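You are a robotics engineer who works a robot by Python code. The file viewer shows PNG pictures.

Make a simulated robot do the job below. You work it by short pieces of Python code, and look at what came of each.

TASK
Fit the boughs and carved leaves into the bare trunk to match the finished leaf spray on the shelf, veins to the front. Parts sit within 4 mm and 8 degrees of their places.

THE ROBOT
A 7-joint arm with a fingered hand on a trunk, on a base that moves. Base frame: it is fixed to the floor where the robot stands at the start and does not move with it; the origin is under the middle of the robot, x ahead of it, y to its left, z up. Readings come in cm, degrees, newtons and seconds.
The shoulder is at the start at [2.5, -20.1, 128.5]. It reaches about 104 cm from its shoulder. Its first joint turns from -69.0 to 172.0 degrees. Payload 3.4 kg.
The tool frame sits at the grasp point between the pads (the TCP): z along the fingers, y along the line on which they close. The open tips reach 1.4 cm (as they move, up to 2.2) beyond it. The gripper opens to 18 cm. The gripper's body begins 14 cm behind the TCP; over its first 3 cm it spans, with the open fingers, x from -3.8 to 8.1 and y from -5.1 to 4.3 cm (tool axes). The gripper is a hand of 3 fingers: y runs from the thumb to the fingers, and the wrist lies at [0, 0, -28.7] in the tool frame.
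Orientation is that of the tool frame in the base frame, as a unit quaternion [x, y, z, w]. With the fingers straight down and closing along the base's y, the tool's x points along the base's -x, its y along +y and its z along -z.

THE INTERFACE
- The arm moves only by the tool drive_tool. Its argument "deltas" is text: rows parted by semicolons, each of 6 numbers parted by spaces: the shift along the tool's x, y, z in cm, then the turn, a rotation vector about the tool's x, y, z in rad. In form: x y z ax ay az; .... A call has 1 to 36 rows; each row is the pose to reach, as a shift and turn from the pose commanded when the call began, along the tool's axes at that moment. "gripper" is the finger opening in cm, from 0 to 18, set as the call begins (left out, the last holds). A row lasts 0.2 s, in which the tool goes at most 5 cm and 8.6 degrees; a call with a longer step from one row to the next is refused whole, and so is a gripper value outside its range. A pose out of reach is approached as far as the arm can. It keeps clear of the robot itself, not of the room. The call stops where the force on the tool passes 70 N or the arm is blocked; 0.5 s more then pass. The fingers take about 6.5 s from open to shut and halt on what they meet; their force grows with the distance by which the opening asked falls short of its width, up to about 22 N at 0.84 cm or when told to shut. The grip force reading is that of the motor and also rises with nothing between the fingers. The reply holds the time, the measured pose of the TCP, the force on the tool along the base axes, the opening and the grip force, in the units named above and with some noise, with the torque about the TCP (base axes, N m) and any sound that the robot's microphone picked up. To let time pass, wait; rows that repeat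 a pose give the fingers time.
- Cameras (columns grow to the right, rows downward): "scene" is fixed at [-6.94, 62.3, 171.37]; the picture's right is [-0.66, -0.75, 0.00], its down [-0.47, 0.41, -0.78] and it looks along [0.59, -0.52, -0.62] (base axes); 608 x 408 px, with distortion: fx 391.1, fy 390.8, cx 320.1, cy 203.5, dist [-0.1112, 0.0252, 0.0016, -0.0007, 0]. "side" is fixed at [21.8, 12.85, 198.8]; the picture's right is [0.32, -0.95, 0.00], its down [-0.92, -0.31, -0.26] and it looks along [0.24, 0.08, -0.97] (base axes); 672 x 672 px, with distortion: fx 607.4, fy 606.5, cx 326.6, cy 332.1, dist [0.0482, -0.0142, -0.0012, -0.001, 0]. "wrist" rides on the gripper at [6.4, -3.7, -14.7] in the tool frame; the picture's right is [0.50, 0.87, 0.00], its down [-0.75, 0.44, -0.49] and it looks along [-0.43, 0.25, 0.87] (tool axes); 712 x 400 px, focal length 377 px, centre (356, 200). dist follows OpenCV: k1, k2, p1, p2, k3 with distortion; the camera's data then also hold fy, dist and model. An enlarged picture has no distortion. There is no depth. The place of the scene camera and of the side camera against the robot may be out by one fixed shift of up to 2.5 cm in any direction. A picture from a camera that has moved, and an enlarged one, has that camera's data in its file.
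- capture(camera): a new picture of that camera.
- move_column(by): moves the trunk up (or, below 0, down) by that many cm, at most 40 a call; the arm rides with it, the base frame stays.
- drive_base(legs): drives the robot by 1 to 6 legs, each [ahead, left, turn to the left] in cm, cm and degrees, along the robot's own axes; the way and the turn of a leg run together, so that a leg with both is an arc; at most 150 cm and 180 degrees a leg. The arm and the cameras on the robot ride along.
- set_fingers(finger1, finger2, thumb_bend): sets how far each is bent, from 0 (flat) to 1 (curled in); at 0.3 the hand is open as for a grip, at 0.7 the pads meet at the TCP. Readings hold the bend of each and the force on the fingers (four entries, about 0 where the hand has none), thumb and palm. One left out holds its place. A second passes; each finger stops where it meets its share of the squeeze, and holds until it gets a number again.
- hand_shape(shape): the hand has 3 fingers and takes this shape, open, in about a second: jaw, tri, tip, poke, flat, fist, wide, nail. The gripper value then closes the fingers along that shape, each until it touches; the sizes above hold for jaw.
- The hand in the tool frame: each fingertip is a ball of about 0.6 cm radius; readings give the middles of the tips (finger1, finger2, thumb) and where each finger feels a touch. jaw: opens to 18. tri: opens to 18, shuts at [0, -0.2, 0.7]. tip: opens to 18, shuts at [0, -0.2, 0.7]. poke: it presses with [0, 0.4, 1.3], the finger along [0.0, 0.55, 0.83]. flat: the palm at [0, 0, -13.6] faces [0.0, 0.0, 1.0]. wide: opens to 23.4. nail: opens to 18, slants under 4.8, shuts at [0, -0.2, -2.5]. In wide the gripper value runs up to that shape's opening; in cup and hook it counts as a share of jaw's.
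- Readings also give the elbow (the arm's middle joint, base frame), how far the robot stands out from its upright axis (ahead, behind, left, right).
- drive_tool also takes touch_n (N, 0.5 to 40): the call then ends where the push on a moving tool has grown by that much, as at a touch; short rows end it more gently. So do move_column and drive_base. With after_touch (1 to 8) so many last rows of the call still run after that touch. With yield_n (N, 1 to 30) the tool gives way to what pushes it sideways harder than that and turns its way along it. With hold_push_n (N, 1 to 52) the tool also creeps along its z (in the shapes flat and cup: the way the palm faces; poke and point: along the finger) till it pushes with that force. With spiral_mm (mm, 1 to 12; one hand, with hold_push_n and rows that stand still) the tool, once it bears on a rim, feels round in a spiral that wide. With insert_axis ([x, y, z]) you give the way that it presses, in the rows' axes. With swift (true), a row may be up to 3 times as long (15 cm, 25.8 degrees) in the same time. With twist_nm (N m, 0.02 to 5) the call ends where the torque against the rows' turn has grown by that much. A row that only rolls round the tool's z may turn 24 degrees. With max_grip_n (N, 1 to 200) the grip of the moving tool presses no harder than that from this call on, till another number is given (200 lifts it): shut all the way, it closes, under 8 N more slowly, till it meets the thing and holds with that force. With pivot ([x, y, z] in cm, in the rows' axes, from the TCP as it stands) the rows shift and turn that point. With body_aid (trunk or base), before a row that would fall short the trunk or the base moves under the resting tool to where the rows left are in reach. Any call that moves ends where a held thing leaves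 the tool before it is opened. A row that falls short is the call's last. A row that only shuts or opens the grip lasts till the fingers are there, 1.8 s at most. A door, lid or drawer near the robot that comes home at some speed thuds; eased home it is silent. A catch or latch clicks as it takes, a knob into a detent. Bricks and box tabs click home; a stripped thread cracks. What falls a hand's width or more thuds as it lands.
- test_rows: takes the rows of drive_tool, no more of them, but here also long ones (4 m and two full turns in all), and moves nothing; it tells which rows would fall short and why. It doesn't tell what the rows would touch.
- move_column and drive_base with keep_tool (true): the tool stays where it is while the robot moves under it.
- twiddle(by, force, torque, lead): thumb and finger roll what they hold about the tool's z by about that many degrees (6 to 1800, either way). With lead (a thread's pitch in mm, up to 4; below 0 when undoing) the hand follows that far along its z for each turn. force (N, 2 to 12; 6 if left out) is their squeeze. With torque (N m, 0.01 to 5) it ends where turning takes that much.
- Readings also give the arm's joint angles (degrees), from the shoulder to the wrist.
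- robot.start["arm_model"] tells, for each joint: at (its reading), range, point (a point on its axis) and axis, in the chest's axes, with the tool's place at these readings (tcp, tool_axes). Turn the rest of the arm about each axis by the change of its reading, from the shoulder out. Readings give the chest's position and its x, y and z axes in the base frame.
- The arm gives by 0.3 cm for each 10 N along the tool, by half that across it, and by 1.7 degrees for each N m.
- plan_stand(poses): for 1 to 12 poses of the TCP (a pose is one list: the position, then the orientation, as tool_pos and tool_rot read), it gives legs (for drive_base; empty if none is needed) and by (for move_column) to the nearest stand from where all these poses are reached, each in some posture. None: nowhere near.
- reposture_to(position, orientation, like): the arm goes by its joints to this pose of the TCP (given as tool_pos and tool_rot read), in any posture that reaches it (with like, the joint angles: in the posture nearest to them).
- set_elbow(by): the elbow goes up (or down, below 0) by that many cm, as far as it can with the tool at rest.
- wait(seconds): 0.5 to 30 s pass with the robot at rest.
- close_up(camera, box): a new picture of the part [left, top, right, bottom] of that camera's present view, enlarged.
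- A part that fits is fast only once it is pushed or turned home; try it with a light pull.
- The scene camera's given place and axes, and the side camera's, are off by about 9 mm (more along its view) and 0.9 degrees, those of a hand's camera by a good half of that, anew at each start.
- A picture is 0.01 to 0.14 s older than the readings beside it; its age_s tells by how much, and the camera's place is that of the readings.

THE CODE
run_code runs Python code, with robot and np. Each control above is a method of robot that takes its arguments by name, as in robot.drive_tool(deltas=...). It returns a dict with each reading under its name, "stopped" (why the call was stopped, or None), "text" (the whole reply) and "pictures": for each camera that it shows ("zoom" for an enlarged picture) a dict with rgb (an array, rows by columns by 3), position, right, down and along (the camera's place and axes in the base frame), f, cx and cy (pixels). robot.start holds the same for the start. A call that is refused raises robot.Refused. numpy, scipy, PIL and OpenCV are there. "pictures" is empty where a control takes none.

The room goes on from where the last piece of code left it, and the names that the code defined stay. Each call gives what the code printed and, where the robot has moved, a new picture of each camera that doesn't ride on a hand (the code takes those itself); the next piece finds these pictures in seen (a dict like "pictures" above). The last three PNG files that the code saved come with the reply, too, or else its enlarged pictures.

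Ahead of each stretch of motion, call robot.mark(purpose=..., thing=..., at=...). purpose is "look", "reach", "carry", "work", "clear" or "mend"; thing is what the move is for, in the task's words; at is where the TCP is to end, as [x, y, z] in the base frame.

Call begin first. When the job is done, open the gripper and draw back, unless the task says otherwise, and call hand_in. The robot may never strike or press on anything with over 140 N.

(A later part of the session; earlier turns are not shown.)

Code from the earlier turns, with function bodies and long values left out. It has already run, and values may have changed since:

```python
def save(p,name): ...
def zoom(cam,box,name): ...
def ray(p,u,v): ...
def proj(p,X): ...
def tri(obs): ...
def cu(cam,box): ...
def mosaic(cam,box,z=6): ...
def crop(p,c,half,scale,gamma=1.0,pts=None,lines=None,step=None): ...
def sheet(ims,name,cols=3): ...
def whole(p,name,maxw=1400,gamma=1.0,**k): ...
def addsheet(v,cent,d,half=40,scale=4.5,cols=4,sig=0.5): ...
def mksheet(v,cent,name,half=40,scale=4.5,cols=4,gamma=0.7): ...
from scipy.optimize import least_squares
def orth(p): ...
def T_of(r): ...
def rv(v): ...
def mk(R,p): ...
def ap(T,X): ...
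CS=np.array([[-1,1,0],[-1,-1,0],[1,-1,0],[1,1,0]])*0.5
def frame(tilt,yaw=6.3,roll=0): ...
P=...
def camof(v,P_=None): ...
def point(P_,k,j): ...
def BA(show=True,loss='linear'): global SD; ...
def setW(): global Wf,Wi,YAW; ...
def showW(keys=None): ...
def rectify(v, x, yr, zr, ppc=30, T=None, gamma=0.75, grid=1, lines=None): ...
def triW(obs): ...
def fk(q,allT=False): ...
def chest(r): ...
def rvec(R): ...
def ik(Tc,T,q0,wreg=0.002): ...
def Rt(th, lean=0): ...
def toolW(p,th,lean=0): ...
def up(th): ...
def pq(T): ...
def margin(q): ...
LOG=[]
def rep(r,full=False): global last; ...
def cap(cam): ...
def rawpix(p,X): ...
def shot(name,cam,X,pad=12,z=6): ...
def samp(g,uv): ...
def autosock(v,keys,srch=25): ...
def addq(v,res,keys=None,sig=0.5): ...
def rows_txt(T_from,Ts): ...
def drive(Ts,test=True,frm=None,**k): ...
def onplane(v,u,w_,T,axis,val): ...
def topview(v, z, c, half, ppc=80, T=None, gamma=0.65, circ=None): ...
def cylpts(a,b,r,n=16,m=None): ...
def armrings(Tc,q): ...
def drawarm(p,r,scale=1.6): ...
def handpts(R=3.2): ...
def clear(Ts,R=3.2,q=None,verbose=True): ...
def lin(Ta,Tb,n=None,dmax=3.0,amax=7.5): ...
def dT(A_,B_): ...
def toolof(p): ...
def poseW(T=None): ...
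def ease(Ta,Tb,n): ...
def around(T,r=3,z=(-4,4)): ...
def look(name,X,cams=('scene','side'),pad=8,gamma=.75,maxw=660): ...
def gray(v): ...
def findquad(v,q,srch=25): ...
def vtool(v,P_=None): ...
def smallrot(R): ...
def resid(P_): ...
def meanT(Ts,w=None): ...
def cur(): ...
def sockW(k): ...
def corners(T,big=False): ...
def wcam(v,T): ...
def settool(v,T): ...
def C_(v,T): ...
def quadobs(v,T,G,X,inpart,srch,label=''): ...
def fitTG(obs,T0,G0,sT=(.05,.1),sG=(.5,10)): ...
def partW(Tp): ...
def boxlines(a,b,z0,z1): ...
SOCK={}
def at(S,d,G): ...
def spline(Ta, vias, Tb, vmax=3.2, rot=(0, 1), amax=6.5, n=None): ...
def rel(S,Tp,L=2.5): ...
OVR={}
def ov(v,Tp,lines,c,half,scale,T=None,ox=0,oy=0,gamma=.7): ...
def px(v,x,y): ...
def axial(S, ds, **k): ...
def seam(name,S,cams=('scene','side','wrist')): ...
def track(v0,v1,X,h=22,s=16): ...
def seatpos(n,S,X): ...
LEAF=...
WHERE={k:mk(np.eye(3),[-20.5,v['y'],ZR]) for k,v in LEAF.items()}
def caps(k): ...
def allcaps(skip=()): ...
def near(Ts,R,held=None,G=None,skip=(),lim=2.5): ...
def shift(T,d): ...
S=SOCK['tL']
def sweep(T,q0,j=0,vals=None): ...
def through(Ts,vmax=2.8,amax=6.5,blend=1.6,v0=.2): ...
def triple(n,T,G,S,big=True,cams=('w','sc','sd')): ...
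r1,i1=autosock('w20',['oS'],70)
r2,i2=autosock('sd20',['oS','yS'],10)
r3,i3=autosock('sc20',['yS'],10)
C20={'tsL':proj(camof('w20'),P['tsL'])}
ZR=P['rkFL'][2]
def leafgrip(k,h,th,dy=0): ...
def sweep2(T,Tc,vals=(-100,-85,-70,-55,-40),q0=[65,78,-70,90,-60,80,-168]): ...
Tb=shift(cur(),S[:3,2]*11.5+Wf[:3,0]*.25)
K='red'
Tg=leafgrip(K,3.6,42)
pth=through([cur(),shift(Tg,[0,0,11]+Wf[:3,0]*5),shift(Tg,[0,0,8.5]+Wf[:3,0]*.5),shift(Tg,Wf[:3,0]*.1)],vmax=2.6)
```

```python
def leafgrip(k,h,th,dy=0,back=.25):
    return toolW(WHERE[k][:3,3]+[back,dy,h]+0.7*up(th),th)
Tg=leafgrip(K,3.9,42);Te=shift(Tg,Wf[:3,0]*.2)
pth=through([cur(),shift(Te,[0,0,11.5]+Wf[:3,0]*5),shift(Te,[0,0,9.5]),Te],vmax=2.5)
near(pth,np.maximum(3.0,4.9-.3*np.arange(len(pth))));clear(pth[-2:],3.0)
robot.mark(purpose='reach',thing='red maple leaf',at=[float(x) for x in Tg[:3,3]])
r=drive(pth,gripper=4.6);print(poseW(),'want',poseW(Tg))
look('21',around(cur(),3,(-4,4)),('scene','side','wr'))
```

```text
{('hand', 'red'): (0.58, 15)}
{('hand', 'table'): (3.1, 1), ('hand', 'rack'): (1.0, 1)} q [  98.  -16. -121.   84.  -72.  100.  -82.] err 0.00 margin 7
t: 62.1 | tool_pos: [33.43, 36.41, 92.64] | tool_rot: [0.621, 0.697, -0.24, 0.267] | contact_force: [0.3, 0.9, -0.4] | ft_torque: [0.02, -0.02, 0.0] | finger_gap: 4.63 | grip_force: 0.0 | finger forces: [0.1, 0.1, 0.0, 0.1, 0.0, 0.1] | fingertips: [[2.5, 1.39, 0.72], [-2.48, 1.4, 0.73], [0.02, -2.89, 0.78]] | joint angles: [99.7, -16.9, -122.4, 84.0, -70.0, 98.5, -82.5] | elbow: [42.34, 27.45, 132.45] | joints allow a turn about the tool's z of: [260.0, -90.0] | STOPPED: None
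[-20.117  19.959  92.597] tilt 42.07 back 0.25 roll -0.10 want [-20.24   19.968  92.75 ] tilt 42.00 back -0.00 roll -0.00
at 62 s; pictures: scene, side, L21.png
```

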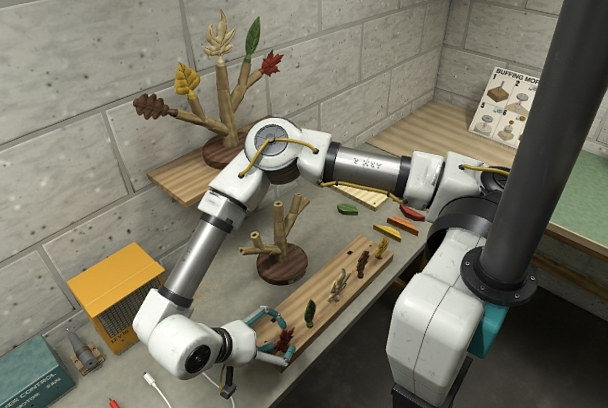

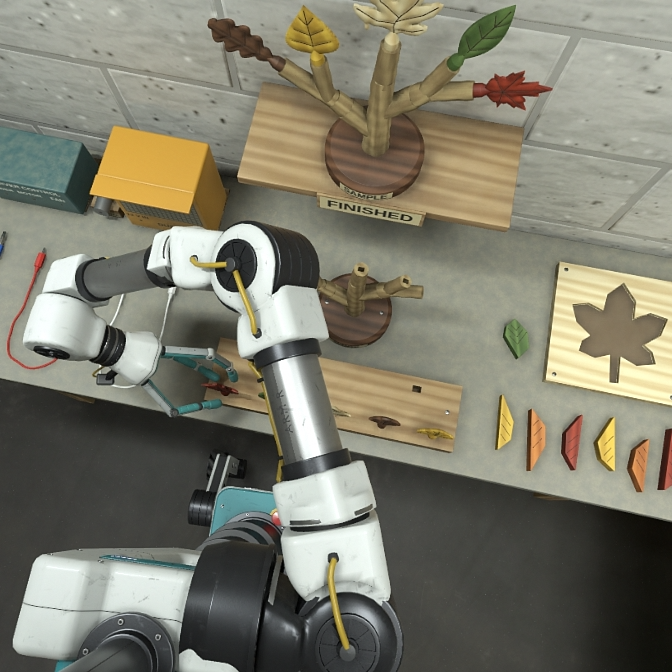

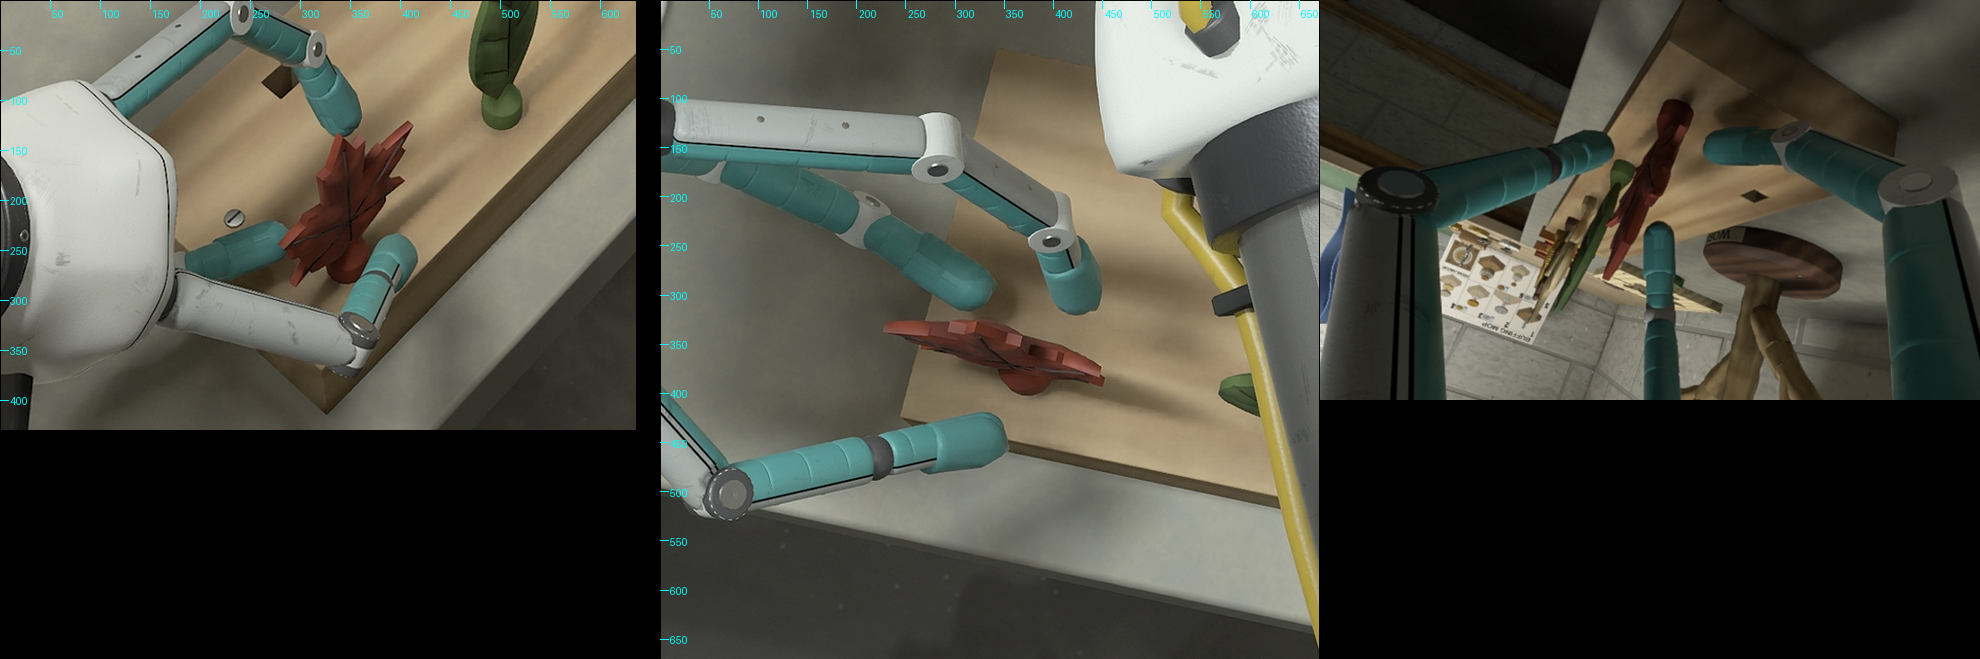

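```python
def leafbox(k,Tp): 
    L=LEAF[k];return ap(Tp,[[0,y,z] for y in(-L['w'],L['w']) for z in(2,L['zw'][1])]+[[0,0,L['h']],[0,0,-2.5]])
shot('w21','wrist',leafbox(K,Wf@WHERE[K]),12)
r=drive(lin(cur(),Tg,2)+[Tg]*7,gripper=0,max_grip_n=13);print(poseW())
look('22',leafbox(K,Wf@WHERE[K]),('scene','side','wrist'),pad=12)
```

```text
t: 64.1 | tool_pos: [33.24, 36.33, 92.73] | tool_rot: [0.621, 0.697, -0.24, 0.268] | contact_force: [0.4, -0.5, 0.1] | mean force: [-0.01, 0.32, 0.13] | ft_torque: [-0.01, 0.02, 0.0] | finger_gap: 1.19 | grip_force: 13.2 | finger forces: [10.7, 8.9, 0.1, 0.0, 13.1, 0.0] | fingertips: [[0.4, 0.61, 0.52], [-0.63, 0.64, 0.48], [0.06, -0.99, 0.55]] | touch: [[0.33, 0.46, 0.63], [-0.4, 0.4, 0.49], [-0.05, -0.61, 0.6]] | joint angles: [99.8, -16.8, -122.3, 84.3, -69.9, 98.6, -82.3] | elbow: [42.26, 26.96, 132.31] | joints allow a turn about the tool's z of: [260.0, -90.0] | STOPPED: None
[-20.242  19.976  92.802] tilt 42.18 back 0.18 roll -0.06
at 64 s; pictures: scene, side, L22.png
```

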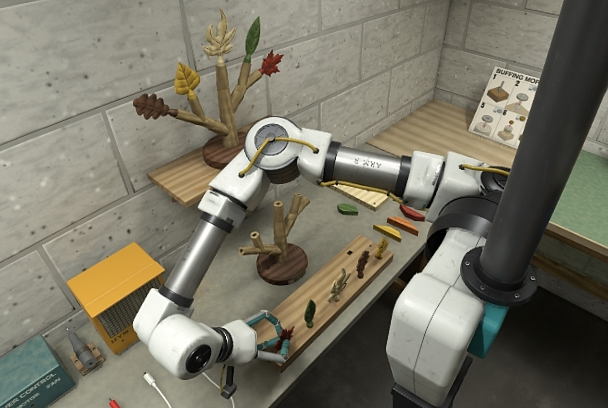

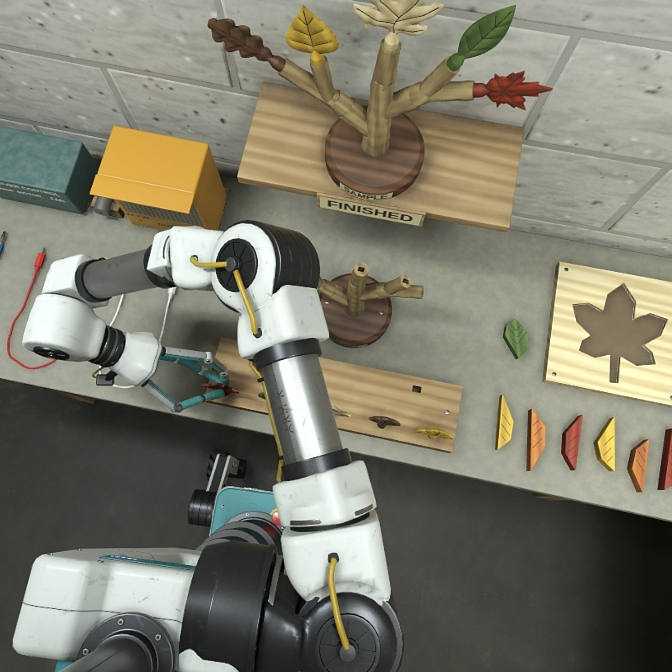

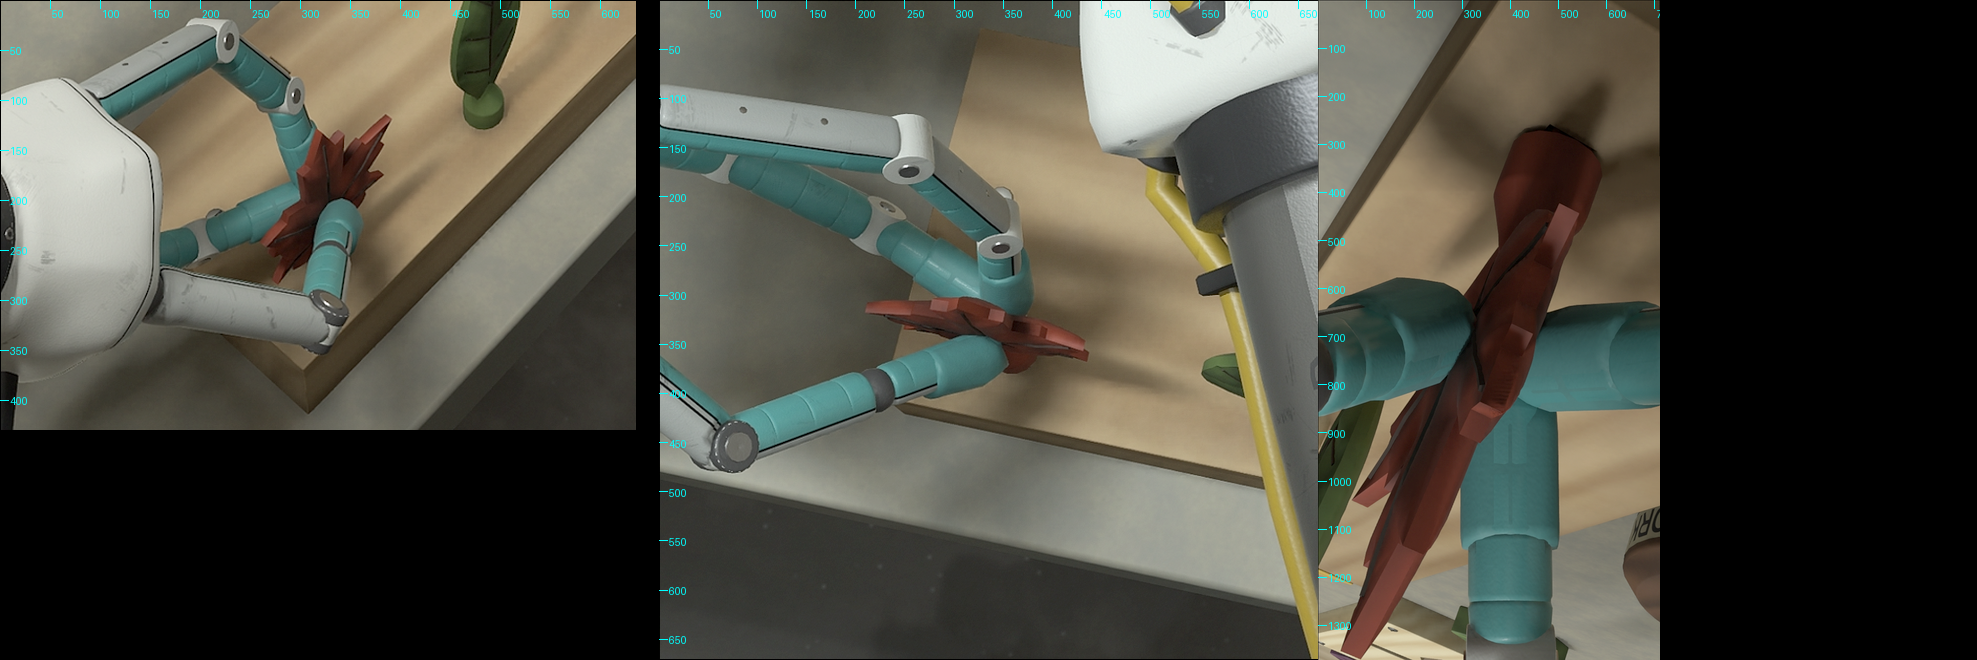

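```python
T=cur();G=np.linalg.inv(T)@Wf@shift(WHERE[K],[0,0,.1]);S=SOCK['rS'];Tpre=at(S,3.6,G);print(poseW(Tpre))
lift=[shift(T,[0,0,z]) for z in(.3,.9,1.7,2.7)]
pth=lift+through([lift[-1],shift(T,[0,0,9]),toolW([-13,12,106.5],26),toolW([-11,-9,107.5],-15),shift(at(S,6,G),Wf[:3,0]*-5),shift(at(S,5.5,G),Wf[:3,0]*-.5),Tpre],vmax=2.7,v0=.6)
near(pth,1.1,K,G);q=clear(pth+[at(S,0,G)],1.1);print(len(pth),robot.test_rows(deltas=rows_txt(cur(),pth+[at(S,0,G)]))['text'])
robot.mark(purpose='carry',thing='red maple leaf',at=[float(x) for x in at(S,0,G)[:3,3]])
```

```text
[  0.239 -18.173 105.552] tilt -30.28 back 0.18 roll -0.06
{('part', 'bL'): (0.41, 27)}
{('hand', 'shelf'): (2.3, 28), ('hand', 'sign'): (5.6, 28), ('hand', 'table'): (4.6, 0), ('hand', 'rack'): (2.4, 0)} q [  98.   77. -103.   91.  -59.   77. -167.] err 0.00 margin 0
28 every row is in reach
fingertips at the last pose, as now bent (base frame): [[58.3, 5.1, 104.2], [58.4, 4.2, 103.7], [56.8, 4.6, 103.9]]
at 64 s; pictures: scene, side
```

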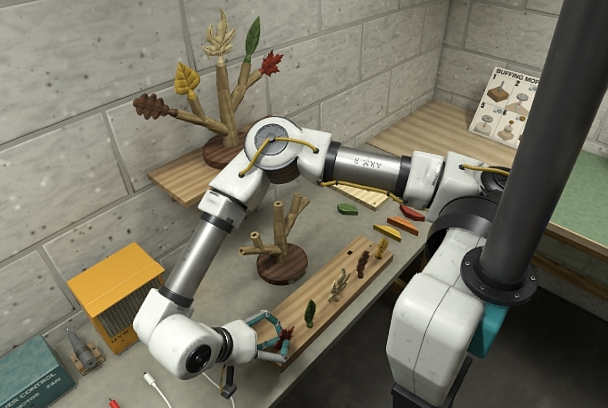

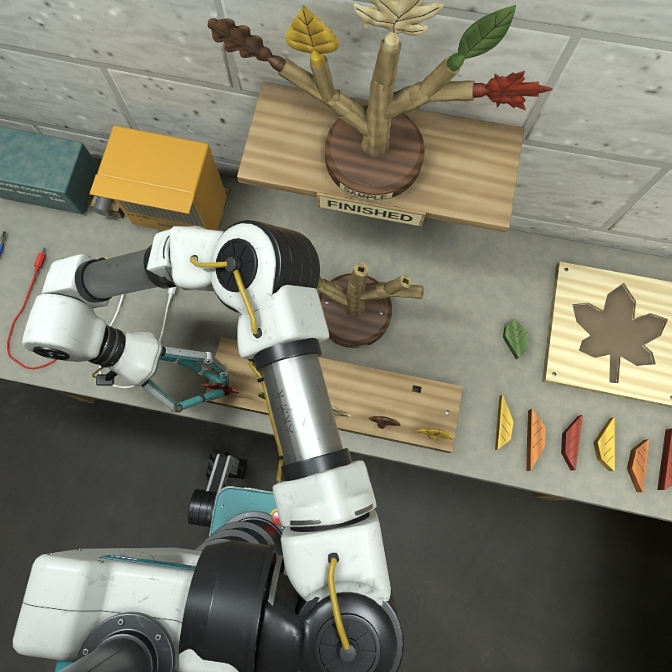

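```python
r=drive(pth);print(poseW(),'want',poseW(Tpre));rel(S,cur()@G)
look('23',np.r_[leafbox(K,cur()@G),[S[:3,3]]],('scene','side','wrist'),pad=14)
```

```text
t: 70.8 | tool_pos: [58.32, 0.89, 105.51] | tool_rot: [0.639, 0.723, 0.173, -0.196] | contact_force: [1.7, -0.2, -0.3] | ft_torque: [-0.02, 0.0, 0.01] | finger_gap: 1.21 | grip_force: 12.5 | finger forces: [11.8, 9.9, 0.0, 0.0, 14.4, 0.0] | fingertips: [[0.3, 0.64, 0.53], [-0.61, 0.57, 0.4], [0.0, -0.98, 0.76]] | touch: [[0.31, 0.39, 0.64], [-0.38, 0.29, 0.56], [0.01, -0.69, 0.67]] | joint angles: [102.8, 78.9, -105.8, 89.2, -58.3, 79.5, -169.8] | elbow: [27.07, -27.95, 130.09] | joints allow a turn about the tool's z of: [340.0, 0.0] | STOPPED: None
[  0.303 -18.191 105.594] tilt -30.20 back 0.24 roll 0.18 want [  0.239 -18.173 105.552] tilt -30.28 back 0.18 roll -0.06
in socket frame: foot [0.05  0.027 3.631] tenon end [0.041 0.023 1.131] rot [-0.082  0.197  0.139]
at 71 s; pictures: scene, side, L23.png
```

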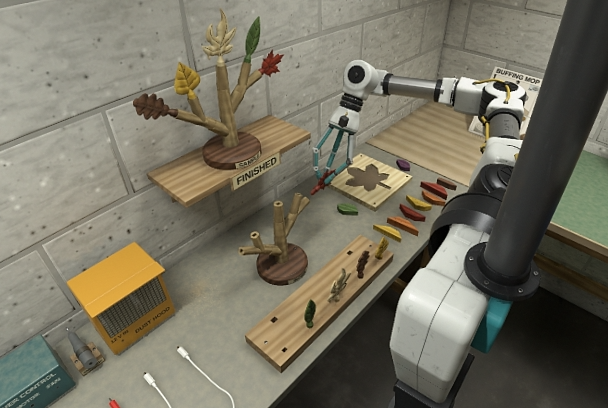

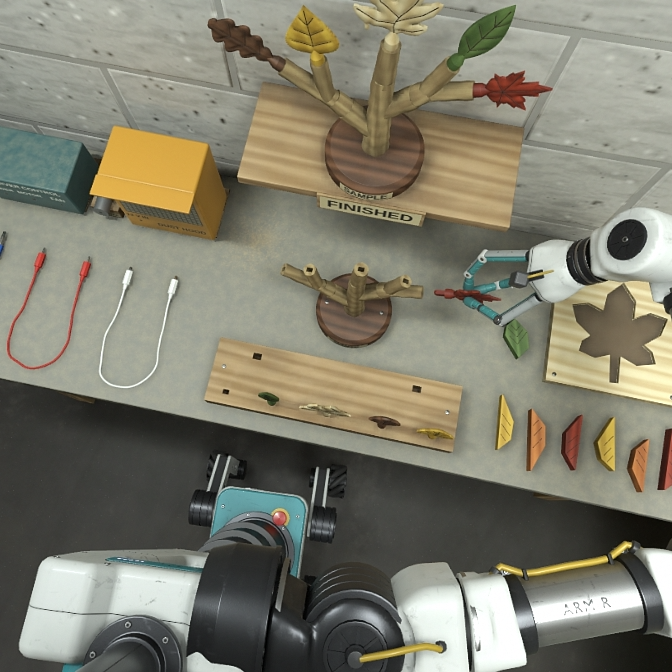

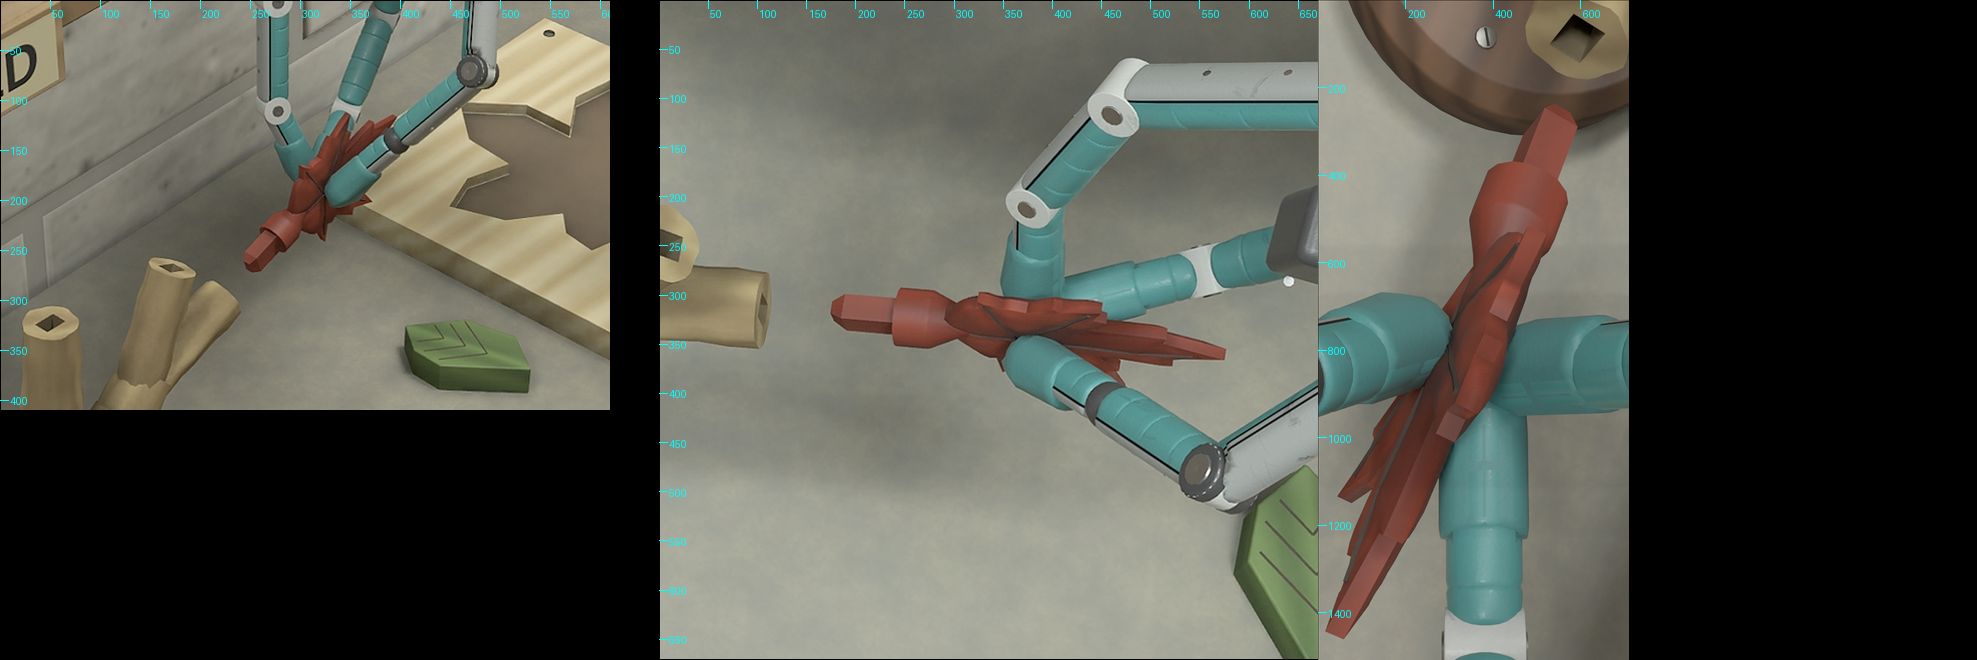

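```python
T=cur();IMS=[];ob=quadobs('w23',T,G,corners(S),False,30,'rS');T,_=fitTG(ob,T,G);settool('w23',T)
TEN=(.72,1.02,1.5);triple('23',T,G,S,False)
OV1=dict(OVR)
Tr=Wf@WHERE[K]
ims=[];OV2={}
for i,(v,Tp,h,s) in enumerate([('sc21',Tr,30,5),('sd21',Tr,30,5),('sc23',T@G,30,5),('sd23',T@G,30,5),('w23',T@G,75,2)]):
    ims.append(ov(v,Tp,[],[0,0,8.3],h,s,T,300*i,0));OV2[v,'tip']=OVR[v]
for i,(v,Tp,h,s) in enumerate([('sc21',Tr,30,5),('sd21',Tr,30,5),('sc23',T@G,30,5),('sd23',T@G,30,5),('w23',T@G,75,2)]):
    ims.append(ov(v,Tp,[],[0,2.9,5.1],h,s,T,300*i,300));OV2[v,'lobe']=OVR[v]
sheet(ims,'a2.png',5);OVR.update(OV1)
```

```text
w23 rS shift [-5.36   8.692] score 0.89
fit rms 0.37 max 1.4 dT [ 0.002  0.071  0.032  0.031  0.    -0.004] sdG [0.5 0.5 0.5] [10. 10. 10.]
  G [ 2.582 -0.239  3.561] [42.179 -0.153  0.124]  part [  0.043 -14.098 103.85 ] tilt -72.41 back 0.19 roll 0.14
at 71 s; pictures: a1.png, a2.png
```

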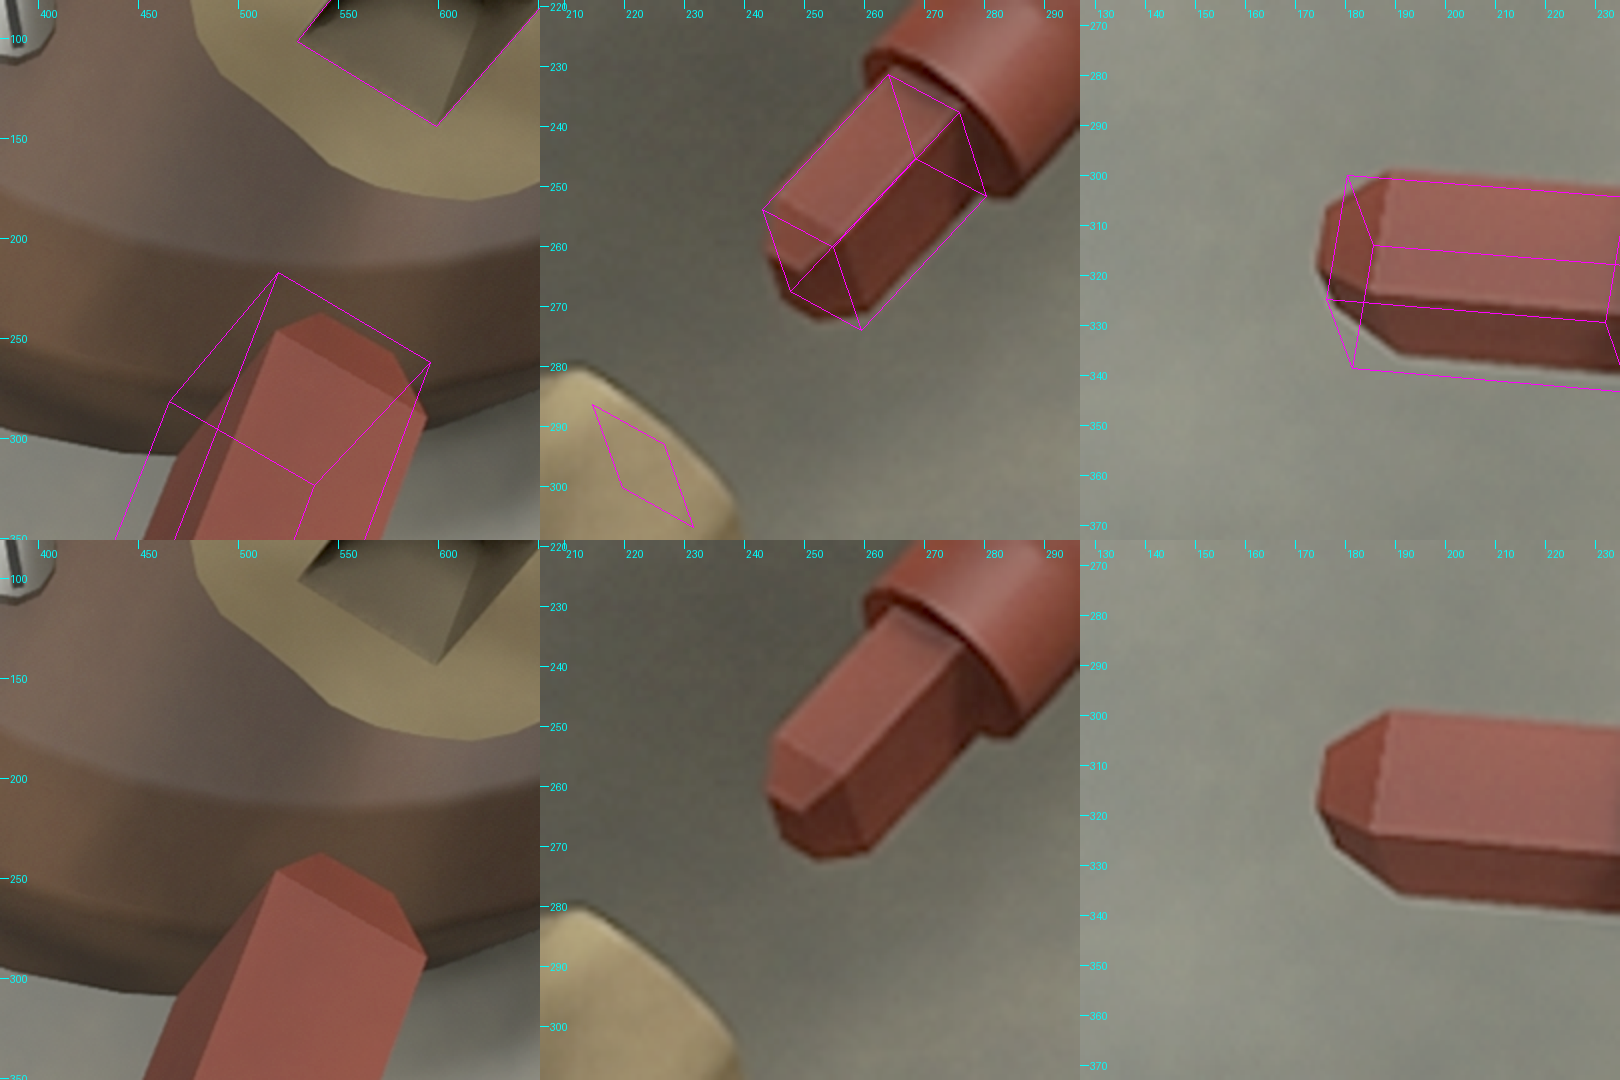

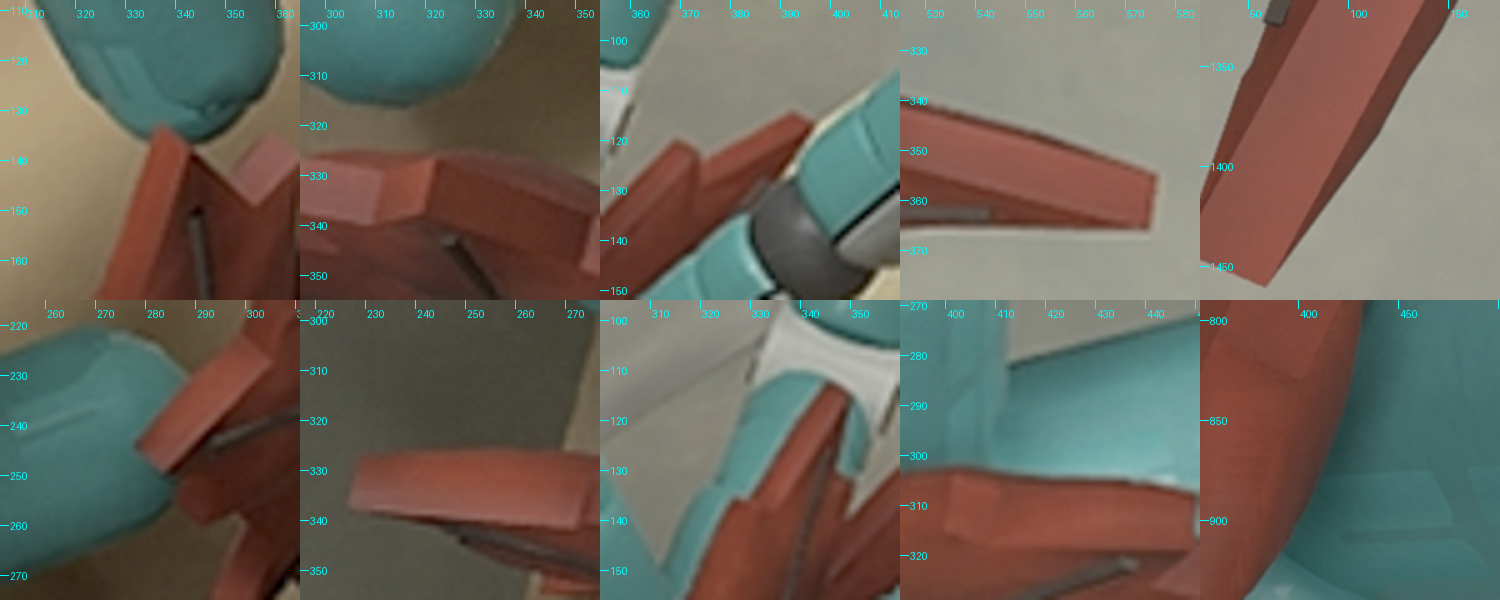

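```python
for nm,o in dict(FL=[('w23',275,871),('sc23',842,775),('sd23',1371,832)],BL=[('w23',428,958),('sc23',775,739),('sd23',1388,710)],FR=[('w23',175,1000),('sc23',868,852),('sd23',1398,893)],eFL=[('w23',321,852),('sc23',802,811),('sd23',1317,808)]).items():
    X,e=tri([(camof(v),*px(v,x,y)) for v,x,y in o]);print(nm,ap(np.linalg.inv(T@G),X),ap(np.linalg.inv(S),X),e)
print('root',onplane('sc23',*px('sc23',961,647),T@G,0,-.33))
def px2(v,k,x,y):
    x0,y0,s,ox,oy=OV2[v,k];return np.array([(x-ox)/s+x0,(y-oy)/s+y0])
FT={}
for nm,k,a,b in[('tipB','tip',(163,124),(436,157)),('tipF','tip',(189,147),(425,212)),('lobeF','lobe',(165,473),(348,508)),('lobeB','lobe',(136,448),(360,456))]:
    X,e=tri([(camof('sc21'),*px2('sc21',k,*a)),(camof('sd21'),*px2('sd21',k,*b))]);FT[nm]=ap(np.linalg.inv(Tr),X);print(nm,FT[nm],e)
TEN=(.70,1.0,1.33);tc=CS*[TEN[0],TEN[1],0]+[0,0,-TEN[2]]
ob2=[(v,True,tc[j],px(v,x,y),s) for v,j,x,y,s in[('w23',0,275,871,.8),('w23',3,428,958,.8),('w23',1,175,1000,1.5),('sc23',0,842,775,.4),('sc23',3,775,739,.4),('sc23',1,868,852,.4),('sd23',0,1371,832,.4),('sd23',3,1388,710,.4),('sd23',1,1398,893,.4)]]
ob2+=[(v,True,FT[nm],px2(v,k,x,y),s) for v,nm,k,x,y,s in[('sc23','tipB','tip',794,112,1),('sd23','tipB','tip',1158,176,1.5),('w23','tipB','tip',1267,287,5),('sd23','tipF','tip',1150,230,1.5),('sc23','lobeF','lobe',850,394,.7),('sc23','lobeB','lobe',826,382,.7)]]
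T,G=fitTG(ob+ob2,cur(),G);LOG[-1]['Tf']=T;D=rel(S,T@G,1.6)
```

```text
FL [-0.261  0.408 -1.31 ] [-0.214  0.488  2.263] [0.01, 0.01, 0.02]
BL [ 0.442  0.406 -1.319] [0.489 0.487 2.253] [0.02, 0.03, 0.01]
FR [-0.229 -0.582 -1.297] [-0.18  -0.502  2.277] [0.01, 0.01, 0.01]
eFL [-0.081  0.232 -1.652] [-0.035  0.311  1.921] [0.02, 0.02, 0.02]
root [-0.33   0.505  0.054]
tipB [-0.119 -0.02   8.72 ] [0.02, 0.02]
tipF [-0.406 -0.024  8.717] [0.01, 0.01]
lobeF [-0.56   3.207  5.86 ] [0.0, 0.0]
lobeB [-0.265  3.213  5.859] [0.01, 0.01]
fit rms 1.00 max 3.3 dT [ 0.004  0.083 -0.01   0.069 -0.015 -0.028] sdG [0.009 0.03  0.024] [0.347 0.17  0.366]
  G [ 2.537 -0.158  3.513] [41.242 -1.368  1.739]  part [  0.129 -14.147 103.828] tilt -71.52 back -0.39 roll 2.05
in socket frame: foot [0.138 0.046 3.613] tenon end [0.149 0.02  2.013] rot [-0.942 -0.374  2.05 ]
at 71 s; pictures: none, as the robot has not moved
```

```python
def Gfrom(S,T,rotdeg,ten):
    R=rv(np.radians(rotdeg));return np.linalg.inv(T)@S@mk(R,np.array(ten)-R@[0,0,-TEN[2]])
G=Gfrom(S,T,[-.8,.7,1.4],[.15,0,2.27])
pth=[at(S,d,G) for d in(3.2,2.7,2.25,1.9,1.65,1.4,1.1,.75,.4,.15,-.05,-.2,-.25,-.25)]
r=drive(pth,touch_n=5);print(S[:3,:3].T@np.array(r.get('mean force',r['contact_force'])))
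rel(S,cur()@G,1.6);seam('24',S)
```

```text
t: 73.7 | tool_pos: [57.63, 4.45, 104.41] | tool_rot: [0.647, 0.713, 0.173, -0.207] | contact_force: [-0.3, -2.5, 1.8] | ft_torque: [-0.02, -0.02, 0.0] | finger_gap: 1.21 | grip_force: 12.7 | finger forces: [12.1, 10.6, 0.0, 0.0, 15.0, 0.1] | fingertips: [[0.3, 0.64, 0.53], [-0.61, 0.57, 0.4], [0.04, -0.98, 0.67]] | touch: [[0.28, 0.24, 0.61], [-0.4, 0.35, 0.6], [-0.01, -0.6, 0.58]] | joint angles: [100.5, 77.4, -105.6, 92.3, -57.7, 75.3, -165.6] | elbow: [28.13, -27.15, 129.73] | joints allow a turn about the tool's z of: [340.0, 0.0] | STOPPED: None
[-0.592  0.979  2.876]
in socket frame: foot [ 0.018  0.056 -0.089] tenon end [ 0.02   0.063 -1.689] rot [ 0.254 -0.076  0.05 ]
at 74 s; pictures: scene, side, S24.png
```

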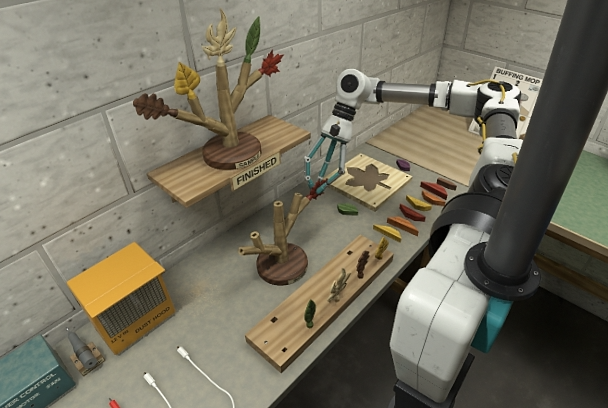

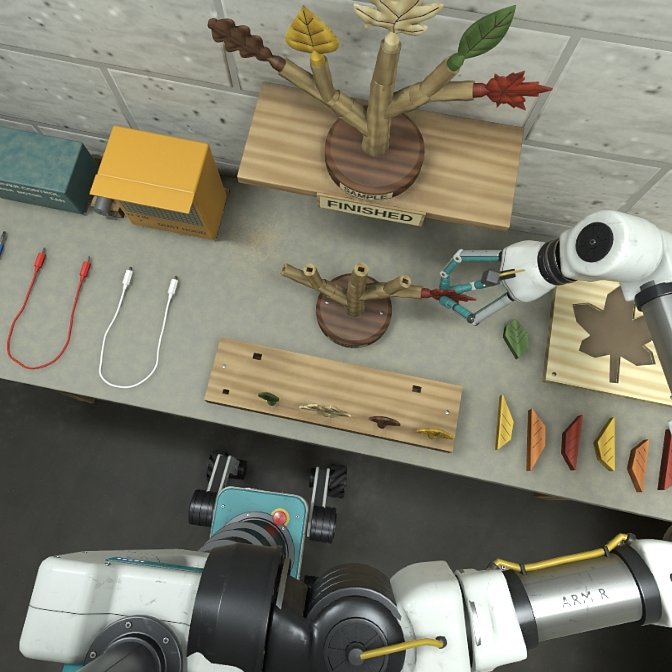

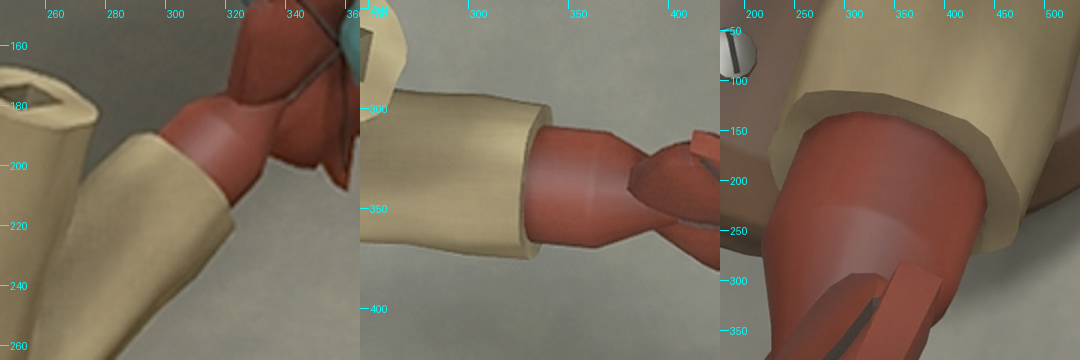

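```python
def release(S,thing):
    robot.mark(purpose='clear',thing=thing,at=[float(x) for x in ap(cur(),[0,0,-7])])
    T=cur();return drive([shift(T,S[:3,2]*.05),shift(T,S[:3,2]*.1+Wf[:3,0]*.05),shift(T,S[:3,2]*.15+Wf[:3,0]*.25)],gripper=4.8)
r=release(S,'red maple leaf');WHERE[K]=Wi@S;print(poseW())
look('25',np.r_[leafbox(K,S)],('scene','side','wr'),pad=14)
for th in(-5,-12,-20):
    Tg=leafgrip('oak',4.6,th);Gx=np.linalg.inv(Tg)@Wf@WHERE['oak'];print(th)
    for d in(0,3): sweep(at(SOCK['oS'],d,Gx),[106,0,-110,70,-85,110,-115],2,[-135,-120,-105])
```

```text
t: 75.8 | tool_pos: [57.91, 4.41, 104.37] | tool_rot: [0.647, 0.713, 0.173, -0.207] | contact_force: [-1.0, -0.1, 0.2] | ft_torque: [0.0, 0.03, -0.01] | finger_gap: 4.82 | grip_force: 0.0 | finger forces: [0.0, 0.1, 0.1, 0.0, 0.1, 0.0] | fingertips: [[2.64, 1.44, 0.63], [-2.61, 1.45, 0.77], [-0.04, -3.02, 0.64]] | joint angles: [100.3, 77.1, -105.5, 91.8, -57.6, 75.4, -165.9] | elbow: [28.42, -27.13, 129.73] | joints allow a turn about the tool's z of: [340.0, 0.0] | STOPPED: None
[  0.362 -14.654 104.41 ] tilt -31.37 back 0.61 roll -1.32
-5
   [ 108.  -19. -135.   52.  -68.  109. -121.] err 0.0 margin 4 elbow [ 41.  27. 137.] {'shelf': 11.1, 'sbase': 18.1, 'sample': 9.4}
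   [ 102.  -15. -120.   52.  -84.  118. -119.] err 0.0 margin -3 elbow [ 43.  25. 134.] {'shelf': 10.6, 'sbase': 14.9, 'sample': 8.5}
   [  94.  -12. -105.   52. -100.  126. -120.] err 0.0 margin -11 elbow [ 44.  24. 130.] {'shelf': 9.0, 'sbase': 11.9, 'sample': 7.9}
   [ 108.  -22. -135.   46.  -67.  112. -124.] err 0.0 margin 1 elbow [ 40.  29. 137.] {'shelf': 13.8, 'sbase': 20.2, 'sample': 11.0}
   [ 102.  -19. -120.   46.  -83.  119. -122.] err 0.0 margin -4 elbow [ 41.  27. 134.] {'shelf': 13.1, 'sbase': 17.0, 'sample': 9.9}
   [  96.  -16. -105.   46. -100.  127. -122.] err 0.0 margin -12 elbow [ 43.  26. 131.] {'shelf': 11.3, 'sbase': 14.3, 'sample': 9.3}
-12
   [ 113.  -15. -135.   59.  -63.  102. -120.] err 0.0 margin 8 elbow [ 42.  25. 140.] {'shelf': 9.8, 'sbase': 18.0, 'sample': 8.0}
   [ 105.  -10. -120.   58.  -79.  111. -117.] err 0.0 margin 4 elbow [ 44.  23. 136.] {'shelf': 9.8, 'sbase': 14.9, 'sample': 7.0}
   [  97.   -7. -105.   58.  -94.  120. -116.] err 0.0 margin -5 elbow [ 45.  21. 132.] {'shelf': 9.6, 'sbase': 11.6, 'sample': 6.4}
   [ 113.  -18. -135.   54.  -61.  105. -122.] err 0.0 margin 5 elbow [ 40.  27. 140.] {'shelf': 12.6, 'sbase': 20.2, 'sample': 9.4}
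   [ 106.  -14. -120.   53.  -77.  113. -119.] err 0.0 margin 2 elbow [ 43.  25. 137.] {'shelf': 12.5, 'sbase': 17.0, 'sample': 8.5}
   [  98.  -11. -105.   52.  -93.  121. -118.] err 0.0 margin -6 elbow [ 44.  23. 133.] {'shelf': 11.8, 'sbase': 13.8, 'sample': 7.8}
-20
   [ 117.  -10. -135.   66.  -59.   94. -119.] err 0.0 margin 12 elbow [ 42.  22. 143.] {'shelf': 8.5, 'sbase': 17.5, 'sample': 6.1}
   [ 109.   -5. -120.   65.  -74.  104. -115.] err 0.0 margin 11 elbow [ 45.  19. 139.] {'shelf': 8.5, 'sbase': 14.9, 'sample': 5.4}
   [ 100.   -2. -105.   64.  -89.  113. -114.] err 0.0 margin 2 elbow [ 46.  18. 134.] {'shelf': 8.5, 'sbase': 11.8, 'sample': 5.0}
   [ 118.  -14. -135.   61.  -57.   96. -121.] err 0.0 margin 9 elbow [ 41.  24. 143.] {'shelf': 11.3, 'sbase': 20.0, 'sample': 7.5}
   [ 110.   -9. -120.   60.  -72.  105. -117.] err 0.0 margin 10 elbow [ 44.  21. 139.] {'shelf': 11.3, 'sbase': 17.1, 'sample': 6.8}
   [ 101.   -6. -105.   60.  -87.  115. -115.] err 0.0 margin 0 elbow [ 45.  20. 135.] {'shelf': 11.3, 'sbase': 13.8, 'sample': 6.1}
at 76 s; pictures: scene, side, L25.png
```

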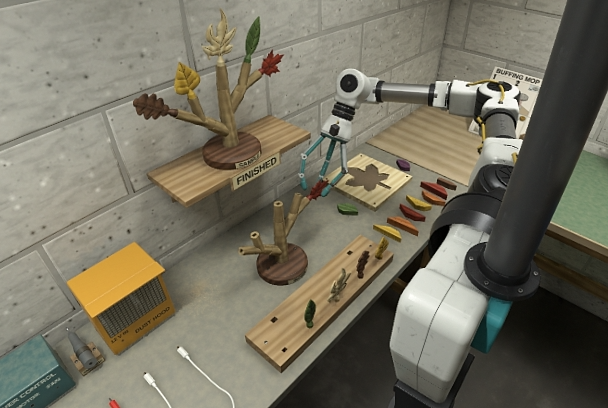

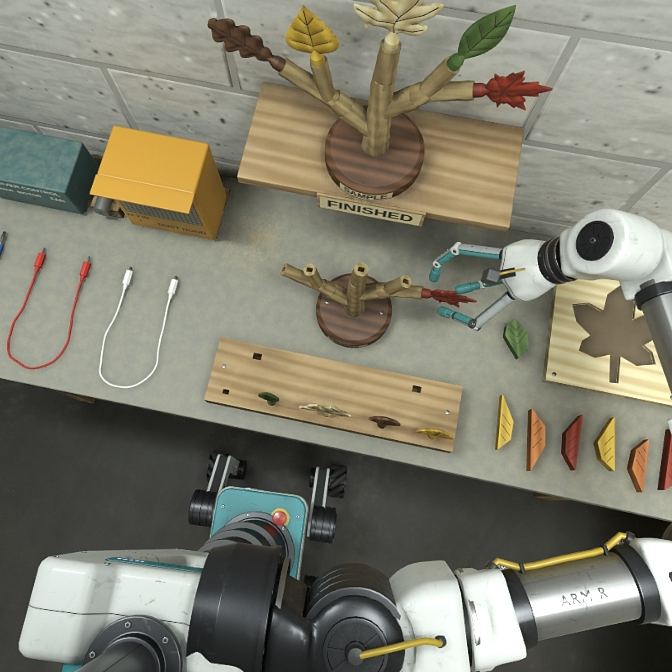

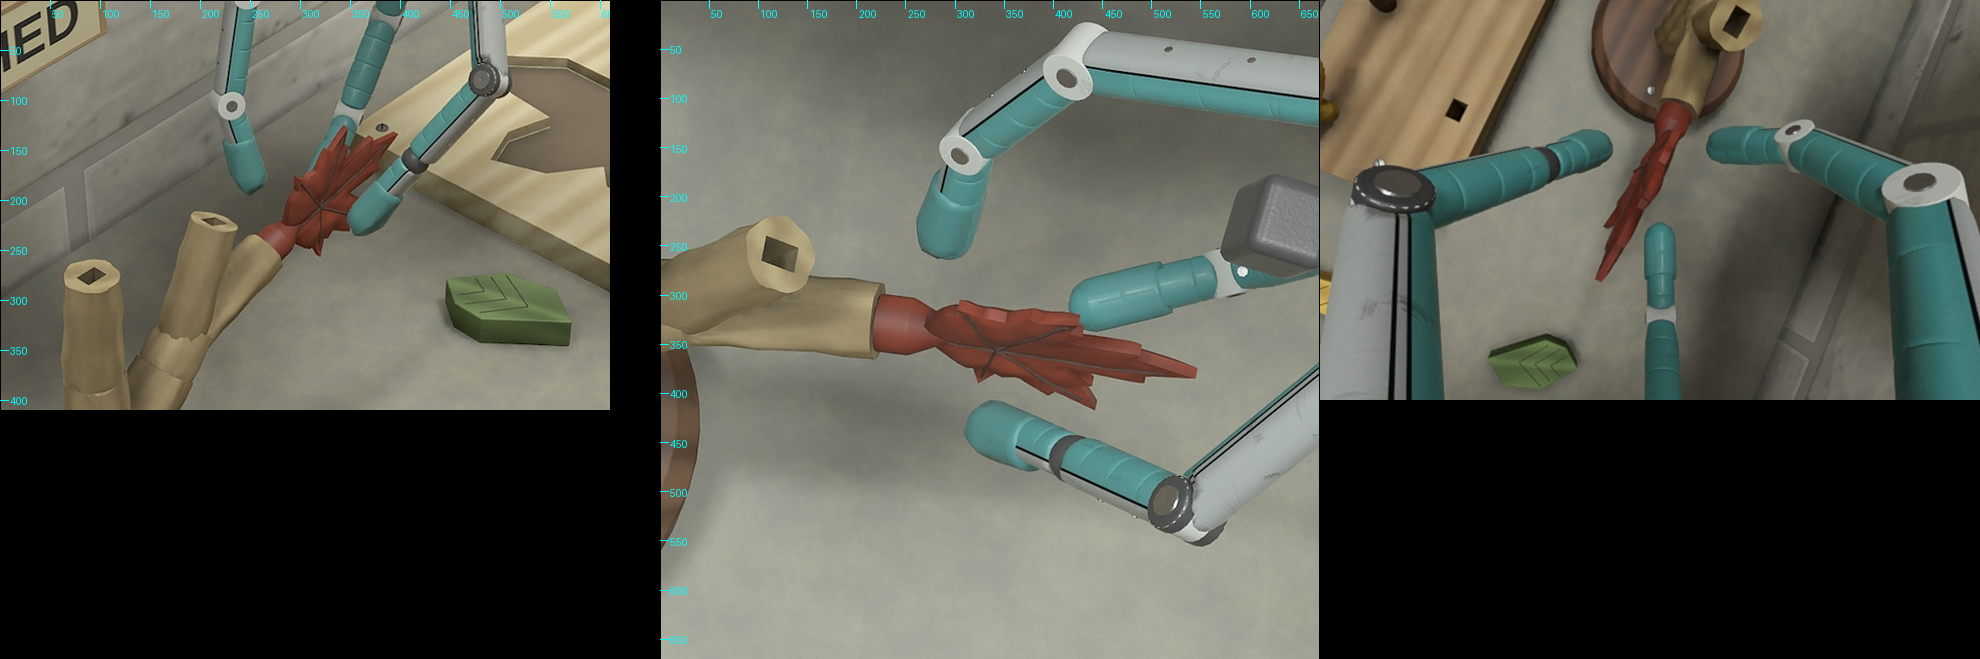

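```python
K='oak';Tg=leafgrip(K,4.5,-12);Te=shift(Tg,Wf[:3,0]*.25);T=cur()
Tup=toolW(ap(Wi,T[:3,3])+[.1,0,0]+8.5*up(5),-24)
pth=through([T,Tup,toolW([-8,-12,112],-18),shift(Te,[0,0,10.5]),Te],vmax=2.6)
near(pth,3.05);clear(pth,3.05)
S=SOCK['oS'];G=np.linalg.inv(Tg)@Wf@WHERE[K]
print(robot.test_rows(deltas=rows_txt(cur(),pth[1::2]+[Tg,shift(Tg,[0,0,9]),toolW([-12,-3,106],0),toolW([-9,14,108],33),at(S,5,G),at(S,2.8,G),at(S,0,G)]))['text'])
```

```text
{('hand', 'red'): (0.47, 1), ('hand', 'bL'): (2.06, 0), ('hand', 'oak'): (0.65, 15), ('hand', 'crm'): (2.46, 19), ('hand', 'yel'): (2.22, 19)}
{('hand', 'shelf'): (2.1, 0), ('hand', 'sign'): (4.1, 3), ('hand', 'table'): (5.0, 19), ('hand', 'rack'): (2.9, 19)} q [  97.   86. -111.  133.  -92.   70. -129.] err 0.00 margin 6
every row is in reach
fingertips at the last pose, as now bent (base frame): [[55.4, 37.2, 101.5], [55.8, 33.5, 105.0], [51.1, 34.8, 103.2]]
at 76 s; pictures: scene, side
```

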